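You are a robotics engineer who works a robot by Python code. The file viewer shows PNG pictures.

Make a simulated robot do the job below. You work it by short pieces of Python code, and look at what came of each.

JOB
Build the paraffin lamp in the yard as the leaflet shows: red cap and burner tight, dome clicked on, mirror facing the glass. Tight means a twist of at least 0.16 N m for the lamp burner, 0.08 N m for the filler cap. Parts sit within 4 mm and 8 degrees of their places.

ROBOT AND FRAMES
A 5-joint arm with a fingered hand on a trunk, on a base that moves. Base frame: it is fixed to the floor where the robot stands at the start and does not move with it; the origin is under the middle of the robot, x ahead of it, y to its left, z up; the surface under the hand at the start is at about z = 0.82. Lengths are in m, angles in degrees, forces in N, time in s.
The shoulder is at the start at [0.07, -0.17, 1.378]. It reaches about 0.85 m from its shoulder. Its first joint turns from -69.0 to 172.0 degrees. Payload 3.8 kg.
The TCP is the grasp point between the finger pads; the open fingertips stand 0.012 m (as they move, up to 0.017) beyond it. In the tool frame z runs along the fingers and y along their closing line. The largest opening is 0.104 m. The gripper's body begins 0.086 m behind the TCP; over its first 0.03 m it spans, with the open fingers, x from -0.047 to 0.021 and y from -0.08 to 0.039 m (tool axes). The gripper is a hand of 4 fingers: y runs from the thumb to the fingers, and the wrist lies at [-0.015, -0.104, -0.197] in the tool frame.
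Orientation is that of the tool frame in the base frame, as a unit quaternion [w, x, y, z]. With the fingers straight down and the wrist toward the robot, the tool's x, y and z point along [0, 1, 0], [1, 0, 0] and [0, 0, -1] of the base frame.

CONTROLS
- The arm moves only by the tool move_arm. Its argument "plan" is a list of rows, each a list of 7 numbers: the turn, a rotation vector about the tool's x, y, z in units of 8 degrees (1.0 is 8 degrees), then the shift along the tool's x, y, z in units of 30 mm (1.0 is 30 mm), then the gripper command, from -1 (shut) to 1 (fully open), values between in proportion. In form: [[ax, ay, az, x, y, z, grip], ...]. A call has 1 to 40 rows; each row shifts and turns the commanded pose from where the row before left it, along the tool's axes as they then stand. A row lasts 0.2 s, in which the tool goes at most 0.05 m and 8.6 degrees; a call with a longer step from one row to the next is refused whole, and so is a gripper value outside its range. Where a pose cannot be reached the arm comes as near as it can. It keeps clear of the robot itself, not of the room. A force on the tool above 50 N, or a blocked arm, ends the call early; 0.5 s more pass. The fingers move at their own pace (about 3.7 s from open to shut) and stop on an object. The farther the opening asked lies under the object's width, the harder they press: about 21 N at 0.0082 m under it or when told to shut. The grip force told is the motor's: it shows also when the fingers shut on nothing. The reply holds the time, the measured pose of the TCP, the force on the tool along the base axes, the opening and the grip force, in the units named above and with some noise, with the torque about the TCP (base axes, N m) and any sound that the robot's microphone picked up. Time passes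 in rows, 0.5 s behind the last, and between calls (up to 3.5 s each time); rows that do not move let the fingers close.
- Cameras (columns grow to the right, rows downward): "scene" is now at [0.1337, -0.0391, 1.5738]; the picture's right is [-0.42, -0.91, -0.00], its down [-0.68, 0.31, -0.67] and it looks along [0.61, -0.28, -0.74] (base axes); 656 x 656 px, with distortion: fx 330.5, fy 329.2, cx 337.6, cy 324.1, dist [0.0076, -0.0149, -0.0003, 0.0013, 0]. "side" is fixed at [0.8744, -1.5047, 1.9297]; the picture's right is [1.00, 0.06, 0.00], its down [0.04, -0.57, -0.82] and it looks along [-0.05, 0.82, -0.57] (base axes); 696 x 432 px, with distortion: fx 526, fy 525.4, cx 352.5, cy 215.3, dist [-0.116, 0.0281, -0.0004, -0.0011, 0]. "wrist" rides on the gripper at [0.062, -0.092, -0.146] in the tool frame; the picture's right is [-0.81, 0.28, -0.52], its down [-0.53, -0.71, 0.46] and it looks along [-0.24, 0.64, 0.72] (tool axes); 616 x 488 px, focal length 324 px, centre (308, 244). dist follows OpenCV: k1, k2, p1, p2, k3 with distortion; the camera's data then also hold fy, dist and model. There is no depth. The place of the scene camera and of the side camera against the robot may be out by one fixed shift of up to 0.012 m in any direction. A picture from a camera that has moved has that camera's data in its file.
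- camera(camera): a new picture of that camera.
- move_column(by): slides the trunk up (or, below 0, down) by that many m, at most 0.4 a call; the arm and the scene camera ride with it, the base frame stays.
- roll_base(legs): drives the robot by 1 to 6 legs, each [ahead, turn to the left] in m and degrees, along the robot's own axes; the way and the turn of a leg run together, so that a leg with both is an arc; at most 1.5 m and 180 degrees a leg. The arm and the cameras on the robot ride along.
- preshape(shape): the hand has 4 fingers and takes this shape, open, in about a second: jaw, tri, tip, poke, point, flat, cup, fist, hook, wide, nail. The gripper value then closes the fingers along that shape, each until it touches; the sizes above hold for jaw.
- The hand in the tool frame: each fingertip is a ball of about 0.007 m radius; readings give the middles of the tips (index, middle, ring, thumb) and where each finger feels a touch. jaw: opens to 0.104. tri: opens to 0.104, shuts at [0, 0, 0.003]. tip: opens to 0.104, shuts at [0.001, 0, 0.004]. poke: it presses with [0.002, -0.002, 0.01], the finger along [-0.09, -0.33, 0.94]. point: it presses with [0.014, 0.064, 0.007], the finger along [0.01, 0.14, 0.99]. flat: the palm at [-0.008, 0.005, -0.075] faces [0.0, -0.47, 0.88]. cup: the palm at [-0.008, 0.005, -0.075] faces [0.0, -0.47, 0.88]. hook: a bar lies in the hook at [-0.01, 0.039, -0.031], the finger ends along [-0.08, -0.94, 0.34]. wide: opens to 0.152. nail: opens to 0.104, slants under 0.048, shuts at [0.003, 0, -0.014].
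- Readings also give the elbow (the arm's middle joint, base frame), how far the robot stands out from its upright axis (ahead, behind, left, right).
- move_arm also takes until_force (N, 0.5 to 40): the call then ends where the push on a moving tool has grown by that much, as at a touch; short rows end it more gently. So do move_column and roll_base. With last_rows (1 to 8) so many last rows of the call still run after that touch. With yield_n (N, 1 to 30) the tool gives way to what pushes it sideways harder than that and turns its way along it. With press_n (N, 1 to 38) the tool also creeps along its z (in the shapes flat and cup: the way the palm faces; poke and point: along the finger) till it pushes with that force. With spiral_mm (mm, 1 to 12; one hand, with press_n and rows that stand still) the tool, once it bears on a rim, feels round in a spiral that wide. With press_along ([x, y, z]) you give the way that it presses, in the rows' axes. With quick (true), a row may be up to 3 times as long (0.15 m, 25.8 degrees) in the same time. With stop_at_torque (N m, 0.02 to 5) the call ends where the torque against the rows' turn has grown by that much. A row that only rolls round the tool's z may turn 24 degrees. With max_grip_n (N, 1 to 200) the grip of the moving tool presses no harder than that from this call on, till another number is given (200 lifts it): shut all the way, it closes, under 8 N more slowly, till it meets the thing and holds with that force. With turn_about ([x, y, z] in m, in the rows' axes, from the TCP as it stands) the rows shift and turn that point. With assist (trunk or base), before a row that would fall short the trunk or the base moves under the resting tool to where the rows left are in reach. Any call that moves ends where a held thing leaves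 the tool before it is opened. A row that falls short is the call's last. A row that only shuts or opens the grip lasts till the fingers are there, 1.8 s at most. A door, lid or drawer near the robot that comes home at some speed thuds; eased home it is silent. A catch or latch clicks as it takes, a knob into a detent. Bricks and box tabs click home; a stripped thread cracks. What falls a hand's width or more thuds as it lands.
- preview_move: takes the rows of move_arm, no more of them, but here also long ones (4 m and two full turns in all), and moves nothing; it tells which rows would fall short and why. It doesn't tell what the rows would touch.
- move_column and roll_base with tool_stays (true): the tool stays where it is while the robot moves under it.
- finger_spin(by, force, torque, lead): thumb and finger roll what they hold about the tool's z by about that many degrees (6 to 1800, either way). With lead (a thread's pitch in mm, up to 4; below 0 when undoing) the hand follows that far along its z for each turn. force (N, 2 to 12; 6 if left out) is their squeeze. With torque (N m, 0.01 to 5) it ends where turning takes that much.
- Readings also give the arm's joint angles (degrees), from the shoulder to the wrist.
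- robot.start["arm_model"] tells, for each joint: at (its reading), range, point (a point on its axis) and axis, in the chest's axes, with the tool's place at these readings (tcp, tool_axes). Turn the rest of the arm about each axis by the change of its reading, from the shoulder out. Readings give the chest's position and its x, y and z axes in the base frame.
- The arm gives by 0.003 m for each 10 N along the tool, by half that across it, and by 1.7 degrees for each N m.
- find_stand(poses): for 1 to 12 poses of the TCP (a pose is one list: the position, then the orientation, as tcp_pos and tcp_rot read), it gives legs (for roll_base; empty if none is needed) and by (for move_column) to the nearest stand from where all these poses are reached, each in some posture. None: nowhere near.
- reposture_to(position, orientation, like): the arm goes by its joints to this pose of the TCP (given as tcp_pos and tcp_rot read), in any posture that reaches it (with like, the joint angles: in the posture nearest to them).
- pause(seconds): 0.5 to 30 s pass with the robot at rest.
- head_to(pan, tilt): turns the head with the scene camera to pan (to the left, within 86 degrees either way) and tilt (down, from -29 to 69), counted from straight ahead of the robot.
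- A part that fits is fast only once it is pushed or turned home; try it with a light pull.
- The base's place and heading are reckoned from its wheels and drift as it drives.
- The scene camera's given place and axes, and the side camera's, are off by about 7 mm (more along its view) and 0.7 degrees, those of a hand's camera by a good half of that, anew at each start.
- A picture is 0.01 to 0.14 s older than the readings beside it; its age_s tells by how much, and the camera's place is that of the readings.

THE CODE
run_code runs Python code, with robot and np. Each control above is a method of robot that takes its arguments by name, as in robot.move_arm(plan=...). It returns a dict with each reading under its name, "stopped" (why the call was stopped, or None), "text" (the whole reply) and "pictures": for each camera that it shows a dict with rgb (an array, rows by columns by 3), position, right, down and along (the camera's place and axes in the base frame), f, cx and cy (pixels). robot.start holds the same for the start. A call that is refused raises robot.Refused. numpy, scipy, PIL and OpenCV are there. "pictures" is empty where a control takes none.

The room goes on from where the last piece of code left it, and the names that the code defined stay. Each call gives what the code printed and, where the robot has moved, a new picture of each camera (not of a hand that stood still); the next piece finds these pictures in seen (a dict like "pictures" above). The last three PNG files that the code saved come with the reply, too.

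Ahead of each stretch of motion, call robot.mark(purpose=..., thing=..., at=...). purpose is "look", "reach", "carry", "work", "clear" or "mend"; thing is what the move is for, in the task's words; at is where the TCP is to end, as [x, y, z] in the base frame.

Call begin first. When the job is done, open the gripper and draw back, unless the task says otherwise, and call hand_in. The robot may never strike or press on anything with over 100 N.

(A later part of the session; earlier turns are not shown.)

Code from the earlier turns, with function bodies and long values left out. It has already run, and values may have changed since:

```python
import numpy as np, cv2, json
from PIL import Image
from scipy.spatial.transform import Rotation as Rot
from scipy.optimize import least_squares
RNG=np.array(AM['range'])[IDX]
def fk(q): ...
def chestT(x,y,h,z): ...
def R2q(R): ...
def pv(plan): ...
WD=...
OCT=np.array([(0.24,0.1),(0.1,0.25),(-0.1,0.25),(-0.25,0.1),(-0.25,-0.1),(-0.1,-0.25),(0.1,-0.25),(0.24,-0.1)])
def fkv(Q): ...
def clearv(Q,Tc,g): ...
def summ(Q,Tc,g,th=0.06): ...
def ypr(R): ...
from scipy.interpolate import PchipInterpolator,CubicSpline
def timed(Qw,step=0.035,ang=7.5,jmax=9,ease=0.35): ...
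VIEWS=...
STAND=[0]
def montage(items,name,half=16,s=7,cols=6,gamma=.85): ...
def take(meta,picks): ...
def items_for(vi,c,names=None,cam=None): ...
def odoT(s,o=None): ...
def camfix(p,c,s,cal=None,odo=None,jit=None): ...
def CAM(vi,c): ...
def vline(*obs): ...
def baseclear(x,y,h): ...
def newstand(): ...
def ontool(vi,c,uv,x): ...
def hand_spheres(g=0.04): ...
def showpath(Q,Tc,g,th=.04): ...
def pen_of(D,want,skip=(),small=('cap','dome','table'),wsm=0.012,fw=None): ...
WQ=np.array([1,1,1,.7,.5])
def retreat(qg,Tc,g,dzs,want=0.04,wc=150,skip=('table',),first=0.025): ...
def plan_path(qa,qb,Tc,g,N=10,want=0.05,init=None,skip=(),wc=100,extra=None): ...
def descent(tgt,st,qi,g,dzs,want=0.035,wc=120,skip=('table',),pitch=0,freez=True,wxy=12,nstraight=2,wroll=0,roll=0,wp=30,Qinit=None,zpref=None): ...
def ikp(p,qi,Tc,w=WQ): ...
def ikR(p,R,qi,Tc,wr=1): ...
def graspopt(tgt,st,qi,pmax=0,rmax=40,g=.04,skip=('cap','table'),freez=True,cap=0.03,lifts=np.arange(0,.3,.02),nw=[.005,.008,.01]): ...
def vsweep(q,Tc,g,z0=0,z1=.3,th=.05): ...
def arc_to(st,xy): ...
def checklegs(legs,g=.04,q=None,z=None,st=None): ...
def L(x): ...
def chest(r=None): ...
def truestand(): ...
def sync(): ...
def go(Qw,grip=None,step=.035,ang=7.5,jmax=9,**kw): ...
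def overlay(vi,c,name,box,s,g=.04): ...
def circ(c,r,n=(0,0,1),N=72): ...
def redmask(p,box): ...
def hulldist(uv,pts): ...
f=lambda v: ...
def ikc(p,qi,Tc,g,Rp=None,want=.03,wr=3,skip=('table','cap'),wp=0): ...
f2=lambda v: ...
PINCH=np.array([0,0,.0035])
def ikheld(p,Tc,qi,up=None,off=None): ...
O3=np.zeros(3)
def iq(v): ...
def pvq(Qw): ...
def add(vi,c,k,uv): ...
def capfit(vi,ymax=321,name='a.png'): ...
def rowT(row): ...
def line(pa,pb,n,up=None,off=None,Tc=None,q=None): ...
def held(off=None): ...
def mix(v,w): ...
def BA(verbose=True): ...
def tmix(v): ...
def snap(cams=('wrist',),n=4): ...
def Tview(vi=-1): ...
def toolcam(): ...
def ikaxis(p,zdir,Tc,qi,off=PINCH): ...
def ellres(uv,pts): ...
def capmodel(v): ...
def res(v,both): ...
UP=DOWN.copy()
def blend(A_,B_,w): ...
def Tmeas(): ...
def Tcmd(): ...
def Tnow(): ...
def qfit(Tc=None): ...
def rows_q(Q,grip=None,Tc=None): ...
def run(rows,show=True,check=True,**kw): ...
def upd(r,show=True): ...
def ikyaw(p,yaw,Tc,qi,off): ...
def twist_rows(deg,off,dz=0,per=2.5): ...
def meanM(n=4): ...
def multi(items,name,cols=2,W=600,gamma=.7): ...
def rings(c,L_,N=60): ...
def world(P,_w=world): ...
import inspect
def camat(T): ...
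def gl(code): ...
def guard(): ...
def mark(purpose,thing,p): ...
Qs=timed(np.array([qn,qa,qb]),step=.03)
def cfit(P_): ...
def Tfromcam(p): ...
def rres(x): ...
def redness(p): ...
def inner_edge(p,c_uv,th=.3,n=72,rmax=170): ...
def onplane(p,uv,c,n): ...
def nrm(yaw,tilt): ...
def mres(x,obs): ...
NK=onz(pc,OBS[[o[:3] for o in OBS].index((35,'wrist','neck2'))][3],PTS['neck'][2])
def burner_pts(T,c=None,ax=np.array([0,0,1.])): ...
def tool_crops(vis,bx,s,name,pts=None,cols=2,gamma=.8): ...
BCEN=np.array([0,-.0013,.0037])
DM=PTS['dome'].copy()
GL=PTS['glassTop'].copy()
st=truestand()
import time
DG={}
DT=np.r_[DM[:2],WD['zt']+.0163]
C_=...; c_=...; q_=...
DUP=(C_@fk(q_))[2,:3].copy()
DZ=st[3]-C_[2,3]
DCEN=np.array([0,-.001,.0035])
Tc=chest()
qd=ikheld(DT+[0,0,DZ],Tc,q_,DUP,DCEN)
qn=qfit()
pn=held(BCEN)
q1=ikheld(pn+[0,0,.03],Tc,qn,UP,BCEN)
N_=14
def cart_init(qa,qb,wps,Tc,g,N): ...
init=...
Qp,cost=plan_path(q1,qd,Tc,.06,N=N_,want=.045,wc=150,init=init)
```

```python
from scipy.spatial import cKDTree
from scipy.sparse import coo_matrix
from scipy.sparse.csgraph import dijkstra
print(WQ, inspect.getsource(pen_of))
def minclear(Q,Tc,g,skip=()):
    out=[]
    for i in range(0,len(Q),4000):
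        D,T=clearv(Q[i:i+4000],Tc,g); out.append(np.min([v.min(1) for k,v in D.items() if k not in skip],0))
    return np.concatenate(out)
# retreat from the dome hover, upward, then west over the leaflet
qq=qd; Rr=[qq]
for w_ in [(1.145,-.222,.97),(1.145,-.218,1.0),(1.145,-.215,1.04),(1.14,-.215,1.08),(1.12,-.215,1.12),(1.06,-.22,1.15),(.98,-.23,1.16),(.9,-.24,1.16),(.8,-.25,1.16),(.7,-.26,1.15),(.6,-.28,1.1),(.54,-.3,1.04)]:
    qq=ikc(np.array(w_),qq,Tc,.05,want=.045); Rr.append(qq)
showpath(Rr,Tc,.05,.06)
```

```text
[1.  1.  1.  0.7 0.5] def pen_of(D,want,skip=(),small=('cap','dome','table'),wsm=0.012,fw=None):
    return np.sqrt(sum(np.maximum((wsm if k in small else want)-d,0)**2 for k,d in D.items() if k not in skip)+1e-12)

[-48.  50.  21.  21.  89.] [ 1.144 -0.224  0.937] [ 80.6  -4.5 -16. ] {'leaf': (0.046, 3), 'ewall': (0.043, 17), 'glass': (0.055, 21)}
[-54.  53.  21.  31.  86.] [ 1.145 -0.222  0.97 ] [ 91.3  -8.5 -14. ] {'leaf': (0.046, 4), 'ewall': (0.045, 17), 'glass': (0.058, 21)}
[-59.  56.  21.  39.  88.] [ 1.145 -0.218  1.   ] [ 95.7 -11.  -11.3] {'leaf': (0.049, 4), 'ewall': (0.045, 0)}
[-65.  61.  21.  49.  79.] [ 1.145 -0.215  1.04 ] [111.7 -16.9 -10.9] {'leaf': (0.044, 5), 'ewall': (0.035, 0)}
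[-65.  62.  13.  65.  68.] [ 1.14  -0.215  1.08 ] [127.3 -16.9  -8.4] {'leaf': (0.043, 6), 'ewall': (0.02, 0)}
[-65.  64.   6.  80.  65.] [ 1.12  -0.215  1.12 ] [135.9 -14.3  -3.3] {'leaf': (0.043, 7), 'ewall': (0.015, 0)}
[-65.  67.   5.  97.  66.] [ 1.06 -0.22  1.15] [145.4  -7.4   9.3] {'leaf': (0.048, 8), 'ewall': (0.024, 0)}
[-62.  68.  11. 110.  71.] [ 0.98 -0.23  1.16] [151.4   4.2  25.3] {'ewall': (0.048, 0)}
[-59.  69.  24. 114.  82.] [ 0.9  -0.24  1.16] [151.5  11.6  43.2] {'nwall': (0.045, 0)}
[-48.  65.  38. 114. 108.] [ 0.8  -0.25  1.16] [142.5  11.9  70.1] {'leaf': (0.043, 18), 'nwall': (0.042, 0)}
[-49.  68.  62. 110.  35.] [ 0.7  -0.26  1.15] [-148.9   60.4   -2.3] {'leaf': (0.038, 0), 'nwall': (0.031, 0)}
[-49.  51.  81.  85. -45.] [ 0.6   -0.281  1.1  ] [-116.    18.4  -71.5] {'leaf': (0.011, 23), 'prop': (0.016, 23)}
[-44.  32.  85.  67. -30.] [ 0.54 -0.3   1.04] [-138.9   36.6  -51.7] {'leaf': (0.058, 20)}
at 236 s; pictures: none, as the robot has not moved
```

```python
def prm(qa,qb,Tc,g,n=14000,want=.04,lo=(-65,10,3,-110,-60),hi=(10,125,142,110,170),wt=1.0,seed=0,zmax=1.35,k=14,skip=('table','dome')):
    rg=np.random.default_rng(seed); Q=[]
    while sum(map(len,Q))<n:
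        S_=rg.uniform(lo,hi,(200000,5)); T=Tc@fkv(S_)[0]; P_=T[:,:3,3]
        ok=(P_[:,0]>.42)&(P_[:,0]<1.19)&(P_[:,1]>-.52)&(P_[:,1]<-.12)&(P_[:,2]>.92)&(P_[:,2]<zmax)&(T[:,2,2]<-.55)
        S_=S_[ok]; Q.append(S_[minclear(S_,Tc,g,skip)>.012])
    Q=np.r_[[qa,qb],np.concatenate(Q)[:n]]
    ex=np.r_[qa+rg.normal(0,9,(1500,5)),qb+rg.normal(0,11,(6000,5))]; ex=ex[((ex>RNG[:,0]+1)&(ex<RNG[:,1]-1)).all(1)]; Q=np.r_[Q,ex[minclear(ex,Tc,g,skip)>.012]]
    T=Tc@fkv(Q)[0]; F_=np.c_[Q*WQ/300,T[:,:3,3]]; c=minclear(Q,Tc,g,skip)
    d,ix=cKDTree(F_).query(F_,k+1); a=np.repeat(np.arange(len(Q)),k); b=ix[:,1:].ravel(); d=d[:,1:].ravel()
    cm=minclear((Q[a]+Q[b])/2,Tc,g,skip); cc=np.minimum(cm,np.minimum(c[a],c[b]).clip(.012))
    w=d*(1+wt*2*(2+T[a,2,2]+T[b,2,2])+(np.maximum(want-cc,0)/.008)**2)+1e3*(cm<.008)
    D,pr=dijkstra(coo_matrix((w,(a,b)),shape=(len(Q),)*2),directed=False,indices=0,return_predecessors=True)
    i=1; path=[]
    while i>=0: path.append(Q[i]); i=pr[i]
    return np.array(path[::-1]),D[1]
def resamp(Q,N,Tc):
    F_=np.c_[Q*WQ/300,(Tc@fkv(Q)[0])[:,:3,3]]; s_=np.r_[0,np.cumsum(np.linalg.norm(np.diff(F_,axis=0),axis=1))]
    return np.array([np.interp(np.linspace(0,s_[-1],N+1),s_,Q[:,j]) for j in range(5)]).T
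q2=ikheld(pn+[0,0,.065],Tc,qn,UP,BCEN)
t_=time.time(); Pq,cst=prm(q2,qd,Tc,.05,n=8000); print(cst,time.time()-t_)
showpath(Pq,Tc,.05,.05)
```

```text
3.9660509446795627 11.537840127944946
[-39.  28. 134. -60.  38.] [ 0.511 -0.315  1.008] [126.3   0.    0. ] {'tank': (0.045, 8)}
[-42.  29. 135. -56.  35.] [ 0.513 -0.329  1.011] [130.6   1.1  -0.1] {'tank': (0.048, 8)}
[-45.  25. 136. -55.  38.] [ 0.511 -0.356  1.009] [126.2  -0.1   5.3] {'tank': (0.046, 8)}
[-50.  28. 137. -48.  32.] [ 0.527 -0.369  1.009] [135.6   1.6   2.1] {'tank': (0.047, 8)}
[-54.  33. 134. -37.  26.] [ 0.535 -0.369  1.006] [147.2   5.1  -1.7] {'tank': (0.046, 8)}
[-59.  28. 134. -32.  22.] [ 0.547 -0.404  0.999] [147.1   5.3   0.6] {}
[-65.  35. 128. -16.  21.] [ 0.578 -0.415  0.983] [155.9   7.4   0.5] {}
[-62.  33. 117.  -2.  35.] [ 0.576 -0.407  0.961] [143.8  12.5  12. ] {'tank': (0.049, 8)}
[-64.  30. 106.  10.  32.] [ 0.633 -0.427  0.922] [143.6  11.2  11.3] {}
[-63.  39. 100.  30.  21.] [ 0.626 -0.389  0.954] [164.4  25.7   2.1] {}
[-64.  50.  90.  39.  16.] [ 0.69  -0.35   0.946] [179.4  21.   -5.5] {'leaf': (0.044, 22)}
[-64.  47.  83.  54.  21.] [ 0.703 -0.366  0.96 ] [174.4  29.7   0. ] {}
[-62.  46.  72.  74.  16.] [ 0.724 -0.364  0.99 ] [-178.5   40.4   -4.1] {}
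[-59.  42.  63.  87.  12.] [ 0.744 -0.373  0.999] [-175.4   47.1   -8.4] {}
[-61.  47.  54.  90.  13.] [ 0.811 -0.355  1.001] [-175.    38.5   -7.9] {}
[-63.  49.  46.  90.  43.] [ 0.871 -0.365  1.007] [156.5  25.6  19.7] {}
[-58.  50.  33.  97.  55.] [ 0.904 -0.335  1.024] [148.   21.3  25.4] {'leaf': (0.049, 17), 'prop': (0.05, 17)}
[-57.  56.  26. 110.  59.] [ 0.909 -0.306  1.084] [153.1  24.9  27.7] {}
[-62.  65.  21. 107.  64.] [ 0.947 -0.252  1.121] [155.9  11.6  26.4] {'leaf': (0.047, 17)}
[-56.  71.  16. 102.  64.] [ 0.937 -0.171  1.134] [158.1  10.7  15.9] {'leaf': (0.032, 22), 'nwall': (0.029, 15)}
[-50.  68.  11. 108.  40.] [ 0.937 -0.167  1.133] [176.1  19.7  -4.3] {'leaf': (0.032, 22)}
[-51.  68.  11. 100.  21.] [ 0.966 -0.142  1.116] [-172.8    9.   -20.8] {'nwall': (0.043, 18)}
[-61.  70.  11. 101.   8.] [ 1.002 -0.155  1.136] [-161.2   -1.1  -22.5] {'leaf': (0.047, 8)}
[-64.  67.   9.  86.  21.] [ 1.083 -0.169  1.12 ] [179.5 -13.3 -16.7] {'leaf': (0.026, 8), 'ewall': (0.037, 0)}
[-47.  61.   3.  70.  24.] [ 1.106 -0.135  1.067] [156.6 -12.3 -30.2] {'leaf': (0.035, 5), 'nwall': (0.027, 17), 'ewall': (0.045, 0)}
[-49.  58.   9.  49.  50.] [ 1.149 -0.163  1.03 ] [126.2 -12.1 -26.1] {'leaf': (0.036, 5), 'nwall': (0.037, 15), 'ewall': (0.046, 22)}
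[-55.  58.  17.  36.  79.] [ 1.168 -0.185  1.019] [100.2  -9.6 -20.7] {'nwall': (0.046, 15), 'ewall': (0.034, 18)}
[-54.  58.  20.  34.  76.] [ 1.148 -0.181  1.   ] [103.2  -9.7 -19.8] {'leaf': (0.041, 4), 'nwall': (0.043, 15)}
[-53.  55.  21.  31.  91.] [ 1.133 -0.194  0.977] [ 88.7  -6.1 -11.5] {'leaf': (0.043, 4)}
[-50.  52.  20.  28.  87.] [ 1.138 -0.217  0.954] [ 87.8  -6.3 -13.7] {'leaf': (0.042, 4)}
[-48.  50.  21.  21.  89.] [ 1.144 -0.224  0.937] [ 80.6  -4.5 -16. ] {'leaf': (0.046, 3), 'ewall': (0.043, 17)}
at 236 s; pictures: none, as the robot has not moved
```

```python
RES={}
for h_ in (120,112,104,96):
    c_,q_,C_,e_=graspopt(DT+[0,0,.0035],np.r_[st[:2],h_,1.3],[-58,74+(120-h_)*1.3,58,2,98],pmax=4.5,rmax=15,g=.046,cap=.04,skip=('cap','table','dome'),lifts=np.arange(0,.25,.025))
    Ch=chestT(*st[:2],h_,st[3]); print('H',h_,'clr %.3f'%c_,q_.round(),'z %.3f'%C_[2,3],ypr(C_@fk(q_)),e_)
    pa_=(Ch@fk(q2))[:3,3]; pb_=(Ch@fk(q_))[:3,3]
    best=None
    for zz in (1.08,1.16):
        init=cart_init(q2,q_,[(.85,-.32,zz-.02),(1.0,-.28,zz),(1.11,-.24,zz)],Ch,.05,10)
        Qp,cost=plan_path(q2,q_,Ch,.05,N=10,want=.04,wc=150,init=init)
        if best is None or cost<best[0]: best=(cost,Qp)
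    RES[h_]=(q_,C_,best[1]); print('cost',best[0]); showpath(best[1],Ch,.05,.05); print(summ(timed(best[1]),Ch,.05,.045))
```

```text
H 120 clr 0.016 [-60.  73.  59.  -0.  98.] z 1.337 [ 80.9  -4.5 -15. ] 1.8017642933187972e-08
cost 32.49429734378391
[-39.  28. 134. -60.  38.] [ 0.638 -0.322  1.008] [107.   0.   0.] {'leaf': (0.029, 8)}
[-43.  35. 134. -72.  37.] [ 0.71  -0.349  0.997] [106.6 -11.1 -12.2] {'leaf': (0.046, 8)}
[-46.  42. 132. -82.  37.] [ 0.786 -0.368  0.995] [102.  -20.6 -24.1] {}
[-49.  48. 128. -90.  38.] [ 0.864 -0.379  1.002] [ 93.6 -27.1 -35.7] {}
[-52.  53. 122. -95.  40.] [ 0.94  -0.385  1.016] [ 83.3 -29.4 -46.6] {}
[-55.  58. 113. -96.  43.] [ 1.013 -0.381  1.031] [ 74.6 -27.4 -56.2] {}
[-58.  63. 103. -91.  49.] [ 1.081 -0.367  1.042] [ 70.5 -22.3 -63.8] {'glass': (0.046, 8)}
[-60.  67.  92. -80.  56.] [ 1.138 -0.338  1.04 ] [ 71.6 -16.3 -67.4] {'leaf': (0.043, 5), 'glass': (0.045, 8)}
[-61.  70.  82. -61.  67.] [ 1.171 -0.291  1.022] [ 76.9 -10.6 -60.8] {'leaf': (0.036, 4), 'ewall': (0.033, 8), 'glass': (0.039, 22)}
[-61.  72.  71. -33.  81.] [ 1.172 -0.246  0.992] [ 81.5  -6.  -41.6] {'leaf': (0.037, 4), 'ewall': (0.038, 8), 'glass': (0.045, 21)}
[-60.  73.  59.  -0.  98.] [ 1.145 -0.225  0.979] [ 80.9  -4.5 -15. ] {'leaf': (0.048, 4), 'ewall': (0.041, 17)}
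{'leaf': (0.029, 0, 8), 'ewall': (0.031, 19, 8), 'glass': (0.037, 19, 22)}
H 112 clr 0.015 [-63.  84.  67.  -4. 102.] z 1.309 [ 82.4  -4.5 -15. ] 2.641731278174575e-10
cost 16.948126657364
[-39.  28. 134. -60.  38.] [ 0.689 -0.337  1.008] [99.  0.  0.] {'leaf': (0.042, 8)}
[-42.  40. 130. -66.  42.] [ 0.772 -0.346  0.988] [ 97.6  -7.8 -12. ] {'leaf': (0.04, 8), 'prop': (0.048, 6)}
[-46.  50. 125. -71.  48.] [ 0.858 -0.352  0.982] [ 92.9 -13.2 -23.8] {'leaf': (0.04, 7), 'prop': (0.049, 6)}
[-50.  58. 119. -74.  53.] [ 0.942 -0.352  0.988] [ 86.7 -15.4 -35.2] {'leaf': (0.041, 6), 'prop': (0.047, 6)}
[-54.  66. 111. -75.  59.] [ 1.019 -0.347  1.002] [ 80.9 -14.4 -45.3] {'leaf': (0.041, 6), 'prop': (0.046, 6)}
[-58.  71. 103. -73.  65.] [ 1.086 -0.336  1.017] [ 77.4 -11.3 -52.7] {'leaf': (0.039, 6), 'glass': (0.041, 8)}
[-61.  76.  95. -66.  71.] [ 1.135 -0.316  1.028] [ 76.6  -7.9 -55.2] {'leaf': (0.039, 5), 'glass': (0.041, 22)}
[-63.  80.  88. -55.  78.] [ 1.163 -0.289  1.027] [ 78.5  -5.5 -51.5] {'leaf': (0.043, 5), 'ewall': (0.042, 8), 'glass': (0.04, 22)}
[-63.  82.  81. -40.  85.] [ 1.169 -0.26   1.017] [ 81.   -4.2 -42.2] {'leaf': (0.044, 4), 'ewall': (0.04, 8), 'glass': (0.044, 22)}
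[-63.  84.  74. -22.  93.] [ 1.16  -0.238  1.007] [ 82.5  -3.8 -29.4] {'leaf': (0.044, 4), 'ewall': (0.039, 17)}
[-63.  84.  67.  -4. 102.] [ 1.145 -0.225  1.007] [ 82.4  -4.5 -15. ] {'leaf': (0.05, 4), 'ewall': (0.042, 17)}
{'leaf': (0.039, 15, 5), 'prop': (0.044, 10, 6), 'ewall': (0.038, 17, 8), 'glass': (0.04, 16, 22)}
H 104 clr 0.011 [-63.  95.  72.  -3. 102.] z 1.279 [ 86.6  -4.5 -15. ] 1.598166043947913e-11
cost 13.116896151649065
[-39.  28. 134. -60.  38.] [ 0.738 -0.358  1.008] [91.  0.  0.] {}
[-40.  38. 130. -64.  42.] [ 0.8   -0.358  0.996] [89.8 -4.2 -8.9] {}
[-41.  47. 126. -68.  47.] [ 0.865 -0.356  0.992] [ 86.5  -7.1 -17.8] {}
[-43.  55. 121. -70.  53.] [ 0.93  -0.352  0.995] [ 82.1  -8.1 -26.1] {'leaf': (0.048, 7), 'prop': (0.05, 6)}
[-45.  62. 116. -71.  59.] [ 0.992 -0.345  1.004] [ 77.8  -7.  -33.3] {'leaf': (0.047, 6), 'prop': (0.044, 6)}
[-48.  69. 110. -69.  66.] [ 1.048 -0.333  1.015] [ 74.9  -4.3 -38.4] {'leaf': (0.043, 6)}
[-50.  75. 103. -63.  73.] [ 1.095 -0.313  1.025] [ 74.4  -1.2 -40.3] {'leaf': (0.04, 6), 'glass': (0.045, 22)}
[-53.  81.  96. -53.  80.] [ 1.128 -0.287  1.03 ] [ 76.    1.  -38.1] {'leaf': (0.039, 5), 'glass': (0.039, 22)}
[-57.  86.  88. -39.  87.] [ 1.145 -0.261  1.029] [ 79.1   1.2 -32.3] {'leaf': (0.042, 5), 'glass': (0.046, 22)}
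[-60.  90.  80. -22.  95.] [ 1.15 -0.24  1.03] [ 82.8  -0.8 -24.1] {'leaf': (0.048, 5), 'ewall': (0.045, 17)}
[-63.  95.  72.  -3. 102.] [ 1.145 -0.225  1.037] [ 86.6  -4.5 -15. ] {'ewall': (0.043, 17)}
{'leaf': (0.039, 13, 5), 'ewall': (0.043, 19, 17), 'glass': (0.039, 13, 22)}
H 96 clr 0.011 [-58. 104.  65.  23.  99.] z 1.213 [98.8 -4.5 -4.1] 7.733878398807903e-08
cost 32.242408134461286
[-39.  28. 134. -60.  38.] [ 0.782 -0.387  1.008] [83.  0.  0.] {}
[-40.  38. 129. -57.  46.] [ 0.833 -0.381  0.995] [82.4 -0.5 -4.1] {}
[-42.  48. 124. -54.  53.] [ 0.885 -0.375  0.987] [81.3 -0.8 -7.8] {}
[-44.  56. 118. -50.  61.] [ 0.938 -0.367  0.985] [ 80.   -0.7 -11.1] {}
[-46.  65. 112. -45.  69.] [ 0.988 -0.356  0.987] [ 79.   -0.3 -13.6] {'pipe': (0.05, 31)}
[-49.  73. 106. -40.  76.] [ 1.034 -0.342  0.995] [ 78.9   0.3 -15.3] {'leaf': (0.045, 8)}
[-51.  80. 100. -32.  83.] [ 1.072 -0.322  1.006] [ 80.2   0.6 -15.8] {'leaf': (0.039, 7), 'glass': (0.049, 22)}
[-54.  87.  93. -22.  88.] [ 1.097 -0.295  1.022] [ 83.9   0.3 -14.8] {'leaf': (0.039, 6), 'glass': (0.039, 22)}
[-55.  94.  86. -10.  92.] [ 1.111 -0.265  1.042] [ 89.6  -0.9 -12.6] {'leaf': (0.041, 6)}
[-57. 100.  77.   5.  95.] [ 1.124 -0.24   1.067] [95.2 -2.7 -9. ] {'leaf': (0.05, 6)}
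[-58. 104.  65.  23.  99.] [ 1.145 -0.225  1.103] [98.8 -4.5 -4.1] {'ewall': (0.011, 0)}
{'leaf': (0.039, 11, 6), 'ewall': (0.011, 17, 0), 'glass': (0.04, 11, 22)}
at 236 s; pictures: none, as the robot has not moved
```

```python
def Rypr(yaw,pitch,roll):
    y=nrm(yaw,pitch); x0=np.cross(y,[0,0,-1.]); x0/=np.linalg.norm(x0); z0=np.cross(x0,y); a=np.radians(roll)
    x=x0*np.cos(a)-z0*np.sin(a); return np.c_[x,y,np.cross(x,y)]
def ik6(p,R,xyh,qi,off=O3,zi=1.45):
    def f(v):
        T=chestT(*xyh,v[5]/100)@fk(v[:5]); return np.r_[(T[:3,3]+T[:3,:3]@off-p)*1000,200*Rot.from_matrix(T[:3,:3]@R.T).as_rotvec()]
    s=least_squares(f,np.r_[qi,zi*100],bounds=(np.r_[RNG[:,0]+.5,100],np.r_[RNG[:,1]-.5,170])); return s.x[:5],s.x[5]/100,s.cost
SK_=np.array([.514,-.2478,.8956])
for h_ in (110,115,120,125,130,135,139.3):
    Ch=chestT(*st[:2],h_,st[3]); up_=Rypr(82,-4.5,-15)[2]
    print('H',h_,'dome place',[ (lambda q:(q.round(),ypr(Ch@fk(q))[0]))(ikheld(np.r_[NK[:2],z_],Ch,np.array([-34,15,125,-50,5.]),up_,PINCH)) for z_ in (.99,.955)],'vertical',ikheld(np.r_[NK[:2],.98],Ch,np.array([-34,15,125,-50,25.]),UP,PINCH).round())
    for ro in (-10,0,10,20):
        a_=ik6(np.array([.479,-.147,.985]),Rypr(87,0,ro),(*st[:2],h_),[-20,20,120,-80,60],PINCH)
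        b_=ik6(np.r_[SK_[:2],1.062],Rypr(87,0,ro),(*st[:2],h_),[-20,20,120,-80,60],PINCH)
        print('    roll',ro,'pick',a_[0].round(),'%.3f %.0e'%a_[1:],'place hover',b_[0].round(),'%.3f %.0e'%b_[1:])
```

```text
H 110 dome place [(array([-18., -15., 122., -71., -53.]), np.float64(147.9)), (array([-18., -14., 116., -64., -50.]), np.float64(146.2))] vertical [-19. -12. 121. -66. -19.]
    roll -10 pick [36. -1.  3. -6. 14.] 1.687 3e+03 place hover [  10.    1.  136. -114.   15.] 1.376 3e+03
    roll 0 pick [32. -1.  9. -6. 19.] 1.691 1e+03 place hover [ -6.  -2.  82. -41.  18.] 1.700 1e+03
    roll 10 pick [27. -1. 16. -6. 24.] 1.692 4e+02 place hover [ -8.  -2.  82. -36.  23.] 1.700 4e+02
    roll 20 pick [22. -2. 24. -5. 30.] 1.687 2e+00 place hover [ -9.  -3.  81. -31.  28.] 1.700 3e+00
H 115 dome place [(array([-19., -10., 124., -70., -43.]), np.float64(146.3)), (array([-20.,  -9., 118., -63., -42.]), np.float64(145.2))] vertical [-21.  -7. 123. -65. -10.]
    roll -10 pick [  27.    6.  119. -114.   20.] 1.262 2e+03 place hover [   8.    6.  138. -114.   22.] 1.385 3e+03
    roll 0 pick [  27.    5.  121. -114.   24.] 1.249 1e+03 place hover [   8.    5.  141. -114.   26.] 1.371 1e+03
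    roll 10 pick [  27.    4.  125. -114.   29.] 1.231 2e+02 place hover [   8.    4.  143. -114.   31.] 1.354 3e+02
    roll 20 pick [  3.   3. 106. -67.  36.] 1.442 6e-26 place hover [  -1.    3.  143. -102.   36.] 1.377 7e-01
H 120 dome place [(array([-22.,  -4., 126., -70., -34.]), np.float64(145.1)), (array([-22.,  -4., 120., -62., -33.]), np.float64(144.7))] vertical [-23.  -1. 125. -64.  -1.]
    roll -10 pick [  24.   12.  121. -114.   25.] 1.276 2e+03 place hover [   5.   12.  139. -114.   29.] 1.394 2e+03
    roll 0 pick [  24.   11.  124. -114.   30.] 1.261 5e+02 place hover [   4.   11.  142. -114.   33.] 1.378 7e+02
    roll 10 pick [  24.   10.  127. -114.   35.] 1.243 4e+01 place hover [   1.   10.  143. -109.   38.] 1.381 1e+02
    roll 20 pick [ -1.   8.  89. -48.  43.] 1.542 9e-25 place hover [-15.  10. 133. -78.  46.] 1.470 1e-25
H 125 dome place [(array([-24.,   2., 128., -69., -24.]), np.float64(144.5)), (array([-25.,   2., 121., -61., -24.]), np.float64(144.6))] vertical [-26.   5. 126. -63.   8.]
    roll -10 pick [  20.   17.  122. -114.   30.] 1.288 1e+03 place hover [   1.   18.  140. -114.   36.] 1.403 1e+03
    roll 0 pick [  20.   17.  126. -114.   35.] 1.273 2e+02 place hover [   1.   17.  143. -114.   41.] 1.387 4e+02
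    roll 10 pick [  12.   16.  126. -104.   43.] 1.306 3e-23 place hover [  -6.   17.  143. -104.   48.] 1.404 3e+01
    roll 20 pick [ -3.  12.  87. -44.  50.] 1.559 3e-26 place hover [-20.  18. 133. -73.  57.] 1.487 3e-26
H 130 dome place [(array([-27.,   8., 130., -67., -14.]), np.float64(144.4)), (array([-28.,   7., 123., -60., -15.]), np.float64(145.1))] vertical [-30.  12. 127. -61.  18.]
    roll -10 pick [  15.   23.  124. -114.   37.] 1.301 5e+02 place hover [  -3.   23.  141. -114.   44.] 1.411 8e+02
    roll 0 pick [  15.   23.  128. -114.   42.] 1.285 3e+01 place hover [  -3.   23.  143. -114.   49.] 1.399 2e+02
    roll 10 pick [ -2.  22. 117. -84.  53.] 1.407 7e-26 place hover [-13.  25. 143. -99.  59.] 1.423 5e+00
    roll 20 pick [ -7.  18.  90. -44.  58.] 1.558 1e-26 place hover [-25.  27. 135. -72.  70.] 1.483 5e-26
H 135 dome place [(array([-31.,  15., 131., -65.,  -4.]), np.float64(145.2)), (array([-31.,  13., 124., -58.,  -6.]), np.float64(146.5))] vertical [-34.  19. 128. -59.  27.]
    roll -10 pick [  10.   28.  125. -114.   44.] 1.314 2e+02 place hover [  -8.   29.  142. -114.   52.] 1.420 4e+02
    roll 0 pick [   4.   28.  126. -106.   52.] 1.339 2e-23 place hover [ -11.   29.  143. -110.   59.] 1.419 6e+01
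    roll 10 pick [ -9.  27. 112. -74.  63.] 1.456 7e-27 place hover [-21.  33. 143. -94.  71.] 1.441 4e-26
    roll 20 pick [-12.  24.  94. -45.  67.] 1.548 2e-27 place hover [-32.  40. 139. -73.  86.] 1.467 3e-26
H 139.3 dome place [(array([-36.,  22., 132., -63.,   5.]), np.float64(147.0)), (array([-35.,  19., 125., -56.,   1.]), np.float64(148.5))] vertical [-39.  26. 129. -55.  35.]
    roll -10 pick [   6.   33.  125. -114.   50.] 1.325 3e+01 place hover [ -13.   33.  142. -114.   60.] 1.427 2e+02
    roll 0 pick [ -6.  32. 119. -93.  62.] 1.407 6e-26 place hover [ -18.   35.  143. -107.   69.] 1.434 1e+01
    roll 10 pick [-14.  31. 109. -68.  71.] 1.482 2e-27 place hover [-29.  41. 142. -89.  84.] 1.458 3e-26
    roll 20 pick [-17.  30.  98. -47.  77.] 1.534 7e-26 place hover [-40.  57. 143. -75. 108.] 1.443 2e-01
at 236 s; pictures: none, as the robot has not moved
```

```python
import io,contextlib
print(OCT)
def ikq(p,Tc,qi,up,off):
    def f(q):
        T=Tc@fk(q); return np.r_[(T[:3,3]+T[:3,:3]@off-p)*1000,200*(T[:3,:3]@up-[0,0,1])]
    s=least_squares(f,qi,method='lm'); return s.x if s.cost<1e-4 else None
def jm(q): return -99 if q is None else float(np.minimum(q-RNG[:,0],RNG[:,1]-q).min())
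for bk in (0,.03,.06):
    xy=st[:2]-bk*np.array([np.cos(np.radians(108)),np.sin(np.radians(108))])
    for h_ in (100,105,110,120,130,140,150):
        Ch=chestT(*xy,h_,1.484); s_='bk %.2f h %d: '%(bk,h_)
        for pi_,ro in ((0,0),(0,-20),(0,20),(-8,0),(8,0)):
            q_=ikq(np.r_[NK[:2],1.136],Ch,np.array([-20,(h_-120)*1.3,140,-90,(h_-120)*1.8]),Rypr(90,pi_,ro)[2],PINCH)
            s_+=' | %s'%(None if q_ is None else q_.round().astype(int))
        print(s_)
```

```text
[[ 0.24  0.1 ]
 [ 0.1   0.25]
 [-0.1   0.25]
 [-0.25  0.1 ]
 [-0.25 -0.1 ]
 [-0.1  -0.25]
 [ 0.1  -0.25]
 [ 0.24 -0.1 ]]
bk 0.00 h 100:  | [  -2  -26  136 -107  -48] | [  -8  -32  139 -102  -84] | [ -9 -25 140 -95  -8] | [   6  -25  130 -120  -59] | [-12 -31 141 -92 -45]
bk 0.00 h 105:  | [  -4  -21  140 -105  -37] | [-10 -27 142 -99 -74] | [-11 -19 143 -94   2] | [   4  -20  135 -117  -43] | [-13 -25 144 -90 -35]
bk 0.00 h 110:  | [  -6  -15  144 -103  -25] | [-11 -21 145 -97 -64] | [-13 -12 146 -92  13] | [   1  -14  139 -115  -29] | [-14 -18 146 -89 -25]
bk 0.00 h 120:  | [ -11   -1  149 -101   -1] | [-15  -7 150 -94 -41] | [-19   4 150 -90  37] | [  -4   -1  146 -113   -2] | [-19  -1 151 -87  -1]
bk 0.00 h 130:  | [ -18   15  153 -101   25] | [-21  11 154 -92 -16] | [-29  24 154 -87  64] | [ -10   13  151 -115   28] | [-28  20 154 -83  26]
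bk 0.00 h 140:  | [ -29   35  157 -100   56] | [-34  36 157 -86  16] | None | [ -16   26  154 -121   62] | None
bk 0.00 h 150:  | None | None | None | None | None
bk 0.03 h 100:  | [   3  -25  131 -106  -44] | [  -3  -30  134 -101  -81] | [ -4 -23 135 -95  -5] | [  10  -23  124 -117  -54] | [ -6 -28 136 -92 -42]
bk 0.03 h 105:  | [   1  -20  135 -104  -34] | [ -4 -25 137 -99 -71] | [ -6 -17 138 -94   5] | [   8  -18  130 -115  -40] | [ -7 -22 139 -91 -32]
bk 0.03 h 110:  | [  -1  -13  138 -103  -23] | [ -6 -19 140 -97 -60] | [ -8 -11 141 -93  15] | [   6  -12  134 -113  -26] | [ -9 -15 142 -90 -22]
bk 0.03 h 120:  | [  -6    1  144 -102    1] | [ -9  -5 146 -95 -38] | [-13   5 146 -92  38] | [   1    1  141 -113    1] | [-13   1 146 -88   1]
bk 0.03 h 130:  | [ -12   16  149 -102   27] | [-15  12 150 -95 -13] | [-22  23 150 -91  65] | [  -5   15  146 -116   31] | [-21  20 151 -87  27]
bk 0.03 h 140:  | [ -22   33  153 -105   58] | [-26  33 153 -93  17] | None | [ -10   27  149 -125   67] | None
bk 0.03 h 150:  | [ -28   43  154 -119   90] | None | None | None | None
bk 0.06 h 100:  | [   7  -24  126 -104  -41] | [  2 -28 129 -99 -77] | [  1 -22 129 -94  -3] | [  14  -22  119 -114  -50] | [ -1 -26 130 -91 -39]
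bk 0.06 h 105:  | [   5  -18  130 -102  -31] | [  1 -23 132 -97 -67] | [ -1 -16 133 -94   7] | [  12  -17  124 -112  -36] | [ -2 -20 134 -90 -29]
bk 0.06 h 110:  | [   4  -12  133 -102  -20] | [ -1 -17 135 -96 -57] | [ -3  -9 136 -93  17] | [  10  -11  128 -111  -23] | [ -3 -13 137 -90 -19]
bk 0.06 h 120:  | [  -1    2  139 -101    3] | [ -4  -3 141 -95 -35] | [ -8   6 142 -93  40] | [   5    2  135 -112    3] | [ -8   2 142 -89   3]
bk 0.06 h 130:  | [  -7   17  144 -103   29] | [-10  14 145 -96 -11] | [-16  23 146 -93  66] | [   0   16  141 -116   34] | [-15  20 146 -89  29]
bk 0.06 h 140:  | [ -15   32  148 -109   59] | [-19  32 149 -97  18] | [-29  44 150 -93  98] | [  -5   27  143 -127   71] | [-30  46 150 -86  62]
bk 0.06 h 150:  | [ -16   39  147 -130   95] | [ -28   48  151 -106   52] | None | None | None
at 236 s; pictures: none, as the robot has not moved
```

```python
def reach_ok(q):
    T=np.linalg.inv(odoT(STAND[0]))@Tc@fk(q); r_=robot.find_stand(poses=[L(T[:3,3])+L(R2q(T[:3,:3]))]); return {k:v for k,v in r_.items() if k in('legs','by')} if r_ else None
for q_ in [[-4,-21,140,-105,-37],[-9,-22.5,141.5,-95,-3],[-6,-15,143.5,-103,-25],[-1,-13,138,-103,-23],[-8,-11,141,-93,15],[-3,-6,141,-102,-11],[4,-12,133,-102,-20],[1.5,-5,136,-101,-8],[-1,2,139,-101,3],[-4,9,142,-102,16],[-29,41,142,-89,84],[-15,10,133,-78,46],[-20,18,133,-73,57],[-22,-4,126,-70,-34],[-19,-10,124,-70,-43],[-24,2,128,-69,-24]]:
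    print(q_,reach_ok(np.array(q_,float)), pvq(np.linspace(qn,q_,6))[:200].replace('\n',' '))
```

```text
[-4, -21, 140, -105, -37] {'legs': [[0.0, 76.0], [0.3092, 0.0], [0.0, -91.0]], 'by': 0.0} would fall short: row 4, 5 (row 4: the arm would meet the robot's body; short by 0.012 m and 2.0 degrees; no clear posture reaches the last pose from here; with assist the robot looks for a place from
[-9, -22.5, 141.5, -95, -3] {'legs': None, 'by': None} would fall short: row 3, 4, 5 (row 3: the arm would meet the robot's body; short by 0.023 m and 2.0 degrees; no clear posture reaches the last pose from here; with assist the robot looks for a place f
[-6, -15, 143.5, -103, -25] {'legs': None, 'by': None} would fall short: row 5 (row 5: the arm would meet the robot's body; short by 0.033 m and 7.0 degrees; no clear posture reaches the last pose from here; with assist the robot looks for a place from wh
[-1, -13, 138, -103, -23] {'legs': [[0.0, -90.0], [-0.3, 0.0], [0.0, 75.0]], 'by': -0.1} would fall short: row 5 (row 5: the arm would meet the robot's body; short by 0.021 m and 4.0 degrees; no clear posture reaches the last pose from here; with assist the robot looks for a place from wh
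[-8, -11, 141, -93, 15] {'legs': [[0.0, 76.0], [0.3092, 0.0], [0.0, -91.0]], 'by': 0.0} every row is in reach
[-3, -6, 141, -102, -11] {'legs': [], 'by': 0.0} every row is in reach
[4, -12, 133, -102, -20] {'legs': [[0.0, -90.0], [-0.225, 0.0], [0.0, 90.0]], 'by': 0.0} would fall short: row 5 (row 5: the arm would meet the robot's body; short by 0.014 m and 2.0 degrees; no clear posture reaches the last pose from here; with assist the robot looks for a place from wh
[1.5, -5, 136, -101, -8] {'legs': [], 'by': 0.0} every row is in reach
[-1, 2, 139, -101, 3] {'legs': [], 'by': 0.0} every row is in reach
[-4, 9, 142, -102, 16] {'legs': [], 'by': 0.0} every row is in reach
[-29, 41, 142, -89, 84] {'legs': [], 'by': 0.0} every row is in reach
[-15, 10, 133, -78, 46] {'legs': [], 'by': 0.0} every row is in reach
[-20, 18, 133, -73, 57] {'legs': [], 'by': 0.0} every row is in reach
[-22, -4, 126, -70, -34] {'legs': [[0.0, 15.0]], 'by': 0.0} would fall short: row 5 (row 5: the arm would meet the robot's body; short by 0.018 m and 6.0 degrees; the last pose is in reach with the trunk moved by -0.05 m; with assist the robot looks for a plac
[-19, -10, 124, -70, -43] {'legs': [[0.0, 45.0], [0.1061, 0.0], [0.0, -30.0]], 'by': 0.0} would fall short: row 4, 5 (row 4: the arm would meet the robot's body; short by 0.013 m and 4.0 degrees; another posture of the arm reaches the last pose; with assist the robot looks for a place from
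[-24, 2, 128, -69, -24] {'legs': [], 'by': 0.0} every row is in reach
at 236 s; pictures: scene, wrist, side
```

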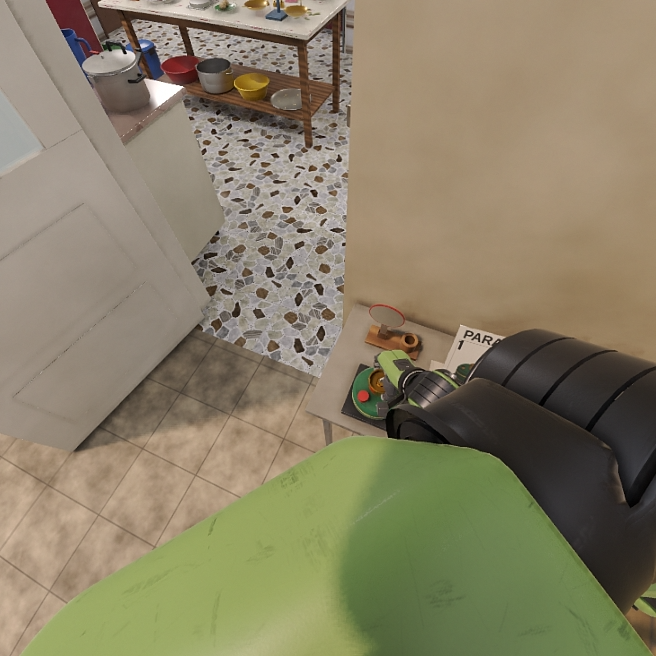

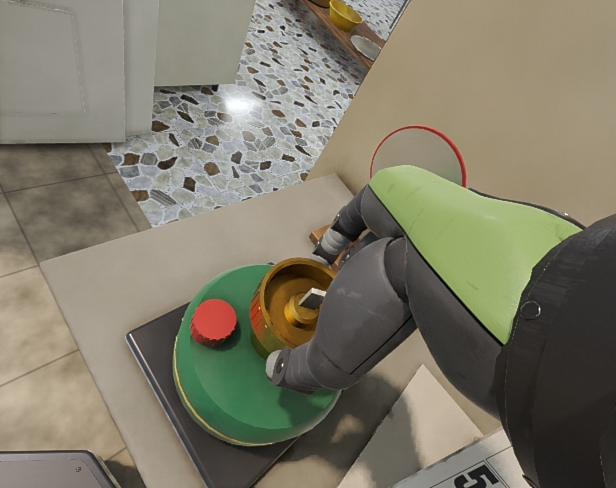

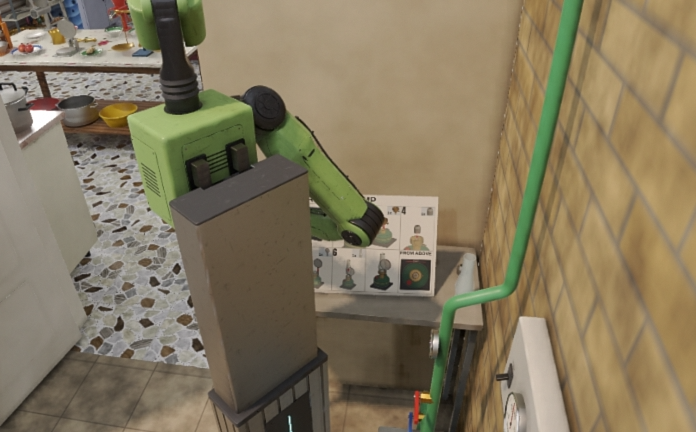

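```python
guard()
GT=np.r_[GL[:2],GL[2]-.014]
for bk,hb in ((.05,105),(.05,120)):
    xy=st[:2]-bk*np.array([np.cos(np.radians(hb)),np.sin(np.radians(hb))]); print('STAND',xy)
    for h_ in (112,116,120,124):
        Ch=chestT(*xy,h_,1.484); print(' H',h_,baseclear(*xy,h_).round(3))
        c_,q_,C_,e_=graspopt(DT+[0,0,.0035],np.r_[xy,h_,1.3],[-55,70+(120-h_)*1.3,58,2,95],pmax=4.5,rmax=15,g=.046,cap=.04,skip=('cap','table','dome'),lifts=np.arange(0,.2,.025))
        print('   dome pick clr %.3f'%c_,q_.round(),'z %.3f'%C_[2,3],ypr(C_@fk(q_)),' place',[ikq(np.r_[NK[:2],z_],Ch,np.array([-20,0,120,-70,-30.]),(C_@fk(q_))[2,:3],PINCH).round() for z_ in (.99,.955)])
        for ro in (10,15,20):
            a_=ik6(np.array([.479,-.147,.985]),Rypr(87,0,ro),(*xy,h_),[-5,10,110,-70,45],PINCH)
            b_=ik6(np.r_[SK_[:2],1.062],Rypr(87,0,ro),(*xy,h_),[-10,10,130,-80,45],PINCH)
            print('   mirror roll',ro,'pick',a_[0].round(),'%.3f %.0e'%a_[1:],'place hover',b_[0].round(),'%.3f %.0e'%b_[1:])
        q_=ikq(GT,Ch,np.array([-55,70,58,15,95.]),UP,PINCH)
        print('   glass pick',None if q_ is None else q_.round(),' hover',ikq(np.r_[NK[:2],1.136],Ch,np.array([-5,0,140,-100,0.]),UP,PINCH).round())
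ps=CAM(34,'side')
for i_,v_ in enumerate(VIEWS):
    if 'side' in v_: print(i_,v_['r'].get('robot x, y, heading'),v_['r']['chest position'])
im=Image.new('RGB',(1392,1728)); im.paste(Image.fromarray(np.asarray(VIEWS[4]['side']['rgb']).astype('uint8')).resize((1392,864)),(0,0)); im.paste(Image.fromarray(np.asarray(VIEWS[0]['side']['rgb']).astype('uint8')).resize((1392,864)),(0,864)); im.save('a.png')
im=Image.new('RGB',(1968,656))
for j_,i_ in enumerate((1,3,4)): im.paste(Image.fromarray(np.asarray(VIEWS[i_]['scene']['rgb']).astype('uint8')),(656*j_,0))
im.save('b.png')
```

```text
STAND [ 0.5694 -0.7415]
 H 112 [0.115 0.044 0.051]
   dome pick clr 0.009 [-63.  90.  64.   2. 102.] z 1.281 [ 89.4  -4.5 -15. ]  place [array([-10., -10., 115., -71., -45.]), array([-10., -10., 109., -64., -43.])]
   mirror roll 10 pick [  40.    1.  112. -114.   26.] 1.183 3e+02 place hover [  18.    1.  134. -114.   27.] 1.332 3e+02
   mirror roll 15 pick [  40.    1.  114. -114.   29.] 1.173 7e+01 place hover [  18.    0.  135. -114.   29.] 1.322 1e+02
   mirror roll 20 pick [  40.    0.  115. -114.   32.] 1.161 1e-01 place hover [ -2.  -0.  74. -31.  31.] 1.700 2e+00
   glass pick [-51.  67.  50.  32.  76.]  hover [   1.   -9.  136. -102.  -16.]
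 H 116 [0.115 0.044 0.052]
   dome pick clr 0.011 [-63.  85.  61.   2. 102.] z 1.294 [ 87.3  -4.5 -15. ]  place [array([-11.,  -6., 117., -71., -37.]), array([-12.,  -6., 111., -64., -36.])]
   mirror roll 10 pick [  37.    6.  115. -114.   29.] 1.197 1e+02 place hover [  16.    6.  136. -114.   31.] 1.339 2e+02
   mirror roll 15 pick [  37.    5.  117. -114.   32.] 1.186 6e+00 place hover [  16.    5.  138. -114.   34.] 1.329 2e+01
   mirror roll 20 pick [ 17.   3.  49. -25.  36.] 1.626 1e-25 place hover [ -7.   5. 116. -68.  38.] 1.519 5e-23
   glass pick [-50.  64.  42.  41.  72.]  hover [  -1.   -4.  139. -102.   -6.]
 H 120 [0.115 0.044 0.056]
   dome pick clr 0.012 [-63.  80.  62.  -7. 110.] z 1.311 [ 76.2  -0.8 -15. ]  place [array([-15.,  -1., 119., -65., -26.]), array([-16.,  -1., 113., -58., -26.])]
   mirror roll 10 pick [  34.   11.  117. -114.   33.] 1.209 2e+01 place hover [  13.   11.  138. -114.   37.] 1.346 4e+01
   mirror roll 15 pick [ 13.  10. 107. -82.  39.] 1.376 5e-26 place hover [   6.   11.  136. -104.   41.] 1.379 1e-26
   mirror roll 20 pick [ 20.   6.  36. -15.  40.] 1.660 6e-24 place hover [-10.   9. 111. -59.  45.] 1.561 2e-25
   glass pick [-50.  60.  34.  48.  70.]  hover [  -3.    2.  141. -102.    3.]
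 H 124 [0.115 0.044 0.06 ]
   dome pick clr 0.014 [-63.  76.  55.   3. 104.] z 1.317 [ 82.7  -4.5 -15. ]  place [array([-15.,   3., 121., -70., -21.]), array([-16.,   3., 114., -63., -22.])]
   mirror roll 10 pick [ 19.  15. 115. -98.  40.] 1.311 5e-25 place hover [  10.   16.  139. -114.   42.] 1.352 5e-01
   mirror roll 15 pick [  6.  13.  96. -65.  45.] 1.469 2e-25 place hover [ -7.  16. 128. -85.  49.] 1.463 1e-26
   mirror roll 20 pick [ 17.   9.  37. -14.  44.] 1.666 3e-26 place hover [-13.  14. 111. -58.  52.] 1.567 2e-24
   glass pick [-48.  57.  25.  54.  69.]  hover [  -5.    8.  143. -102.   13.]
STAND [ 0.5815 -0.7366]
 H 112 [0.116 0.046 0.039]
   dome pick clr 0.010 [-63.  90.  67.  -1. 102.] z 1.289 [ 88.9  -4.5 -15. ]  place [array([-10., -12., 115., -71., -48.]), array([-10., -11., 108., -64., -46.])]
   mirror roll 10 pick [37. -0.  6. -6. 26.] 1.658 4e+02 place hover [ -0.  -1.  74. -37.  25.] 1.700 4e+02
   mirror roll 15 pick [34. -1. 12. -6. 29.] 1.660 1e+02 place hover [ -1.  -1.  74. -34.  28.] 1.700 1e+02
   mirror roll 20 pick [31. -1. 16. -6. 32.] 1.660 7e+00 place hover [ -2.  -1.  74. -31.  31.] 1.700 1e+01
   glass pick [-52.  67.  51.  35.  72.]  hover [   1.  -12.  136. -102.  -20.]
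 H 116 [0.116 0.046 0.041]
   dome pick clr 0.011 [-63.  85.  65.  -1. 102.] z 1.303 [ 86.7  -4.5 -15. ]  place [array([-11.,  -8., 117., -71., -41.]), array([-12.,  -8., 110., -64., -39.])]
   mirror roll 10 pick [  37.    4.  115. -114.   29.] 1.196 2e+02 place hover [  16.    4.  136. -114.   31.] 1.339 3e+02
   mirror roll 15 pick [  37.    4.  116. -114.   32.] 1.185 4e+01 place hover [  16.    4.  137. -114.   33.] 1.328 7e+01
   mirror roll 20 pick [ 13.   3. 102. -73.  36.] 1.404 2e-26 place hover [  16.    3.  139. -114.   36.] 1.316 6e-01
   glass pick [-52.  64.  43.  43.  68.]  hover [  -0.   -6.  138. -102.  -11.]
 H 120 [0.116 0.046 0.044]
   dome pick clr 0.013 [-63.  80.  61.  -1. 103.] z 1.316 [ 84.4  -4.5 -15. ]  place [array([-13.,  -4., 119., -71., -33.]), array([-13.,  -3., 112., -63., -32.])]
   mirror roll 10 pick [  34.    9.  117. -114.   33.] 1.209 7e+01 place hover [  13.    9.  137. -114.   36.] 1.346 1e+02
   mirror roll 15 pick [  32.    9.  119. -112.   36.] 1.210 2e-25 place hover [  14.    9.  139. -114.   39.] 1.334 9e+00
   mirror roll 20 pick [  8.   7.  80. -47.  41.] 1.538 6e-24 place hover [ -6.   8. 125. -78.  44.] 1.474 3e-25
   glass pick [-51.  61.  36.  50.  66.]  hover [  -2.   -1.  141. -102.   -1.]
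 H 124 [0.116 0.046 0.048]
   dome pick clr 0.015 [-63.  75.  58.  -0. 104.] z 1.327 [ 82.   -4.5 -15. ]  place [array([-15.,   1., 120., -70., -25.]), array([-15.,   1., 114., -63., -25.])]
   mirror roll 10 pick [  31.   14.  119. -114.   37.] 1.220 2e+00 place hover [  10.   14.  139. -114.   42.] 1.352 2e+01
   mirror roll 15 pick [  9.  13. 105. -77.  44.] 1.407 2e-25 place hover [   1.   14.  136. -100.   47.] 1.400 8e-26
   mirror roll 20 pick [  7.  10.  72. -38.  46.] 1.579 4e-26 place hover [-12.  13. 120. -69.  51.] 1.515 4e-26
   glass pick [-50.  57.  27.  56.  65.]  hover [  -4.    5.  143. -102.    9.]
0 [0.0025, -0.0015, -0.1] [0.0, -0.001, 1.3766]
2 [0.0025, -0.0015, -0.1] [0.0007, -0.0016, 1.3792]
3 [0.0025, -0.0015, -0.1] [-0.0002, 0.0001, 1.3772]
4 [0.4185, -0.7662, 10.0] [0.4173, -0.7686, 1.3772]
5 [0.5777, -0.6967, 104.4] [0.5763, -0.6929, 1.4759]
6 [0.5777, -0.6967, 104.3] [0.5772, -0.6926, 1.4762]
7 [0.5777, -0.6967, 104.3] [0.5777, -0.6938, 1.4798]
8 [0.5777, -0.6967, 104.3] [0.5759, -0.6924, 1.1891]
34 [0.576, -0.6924, 137.7] [0.5767, -0.6925, 1.4773]
at 236 s; pictures: a.png, b.png
```

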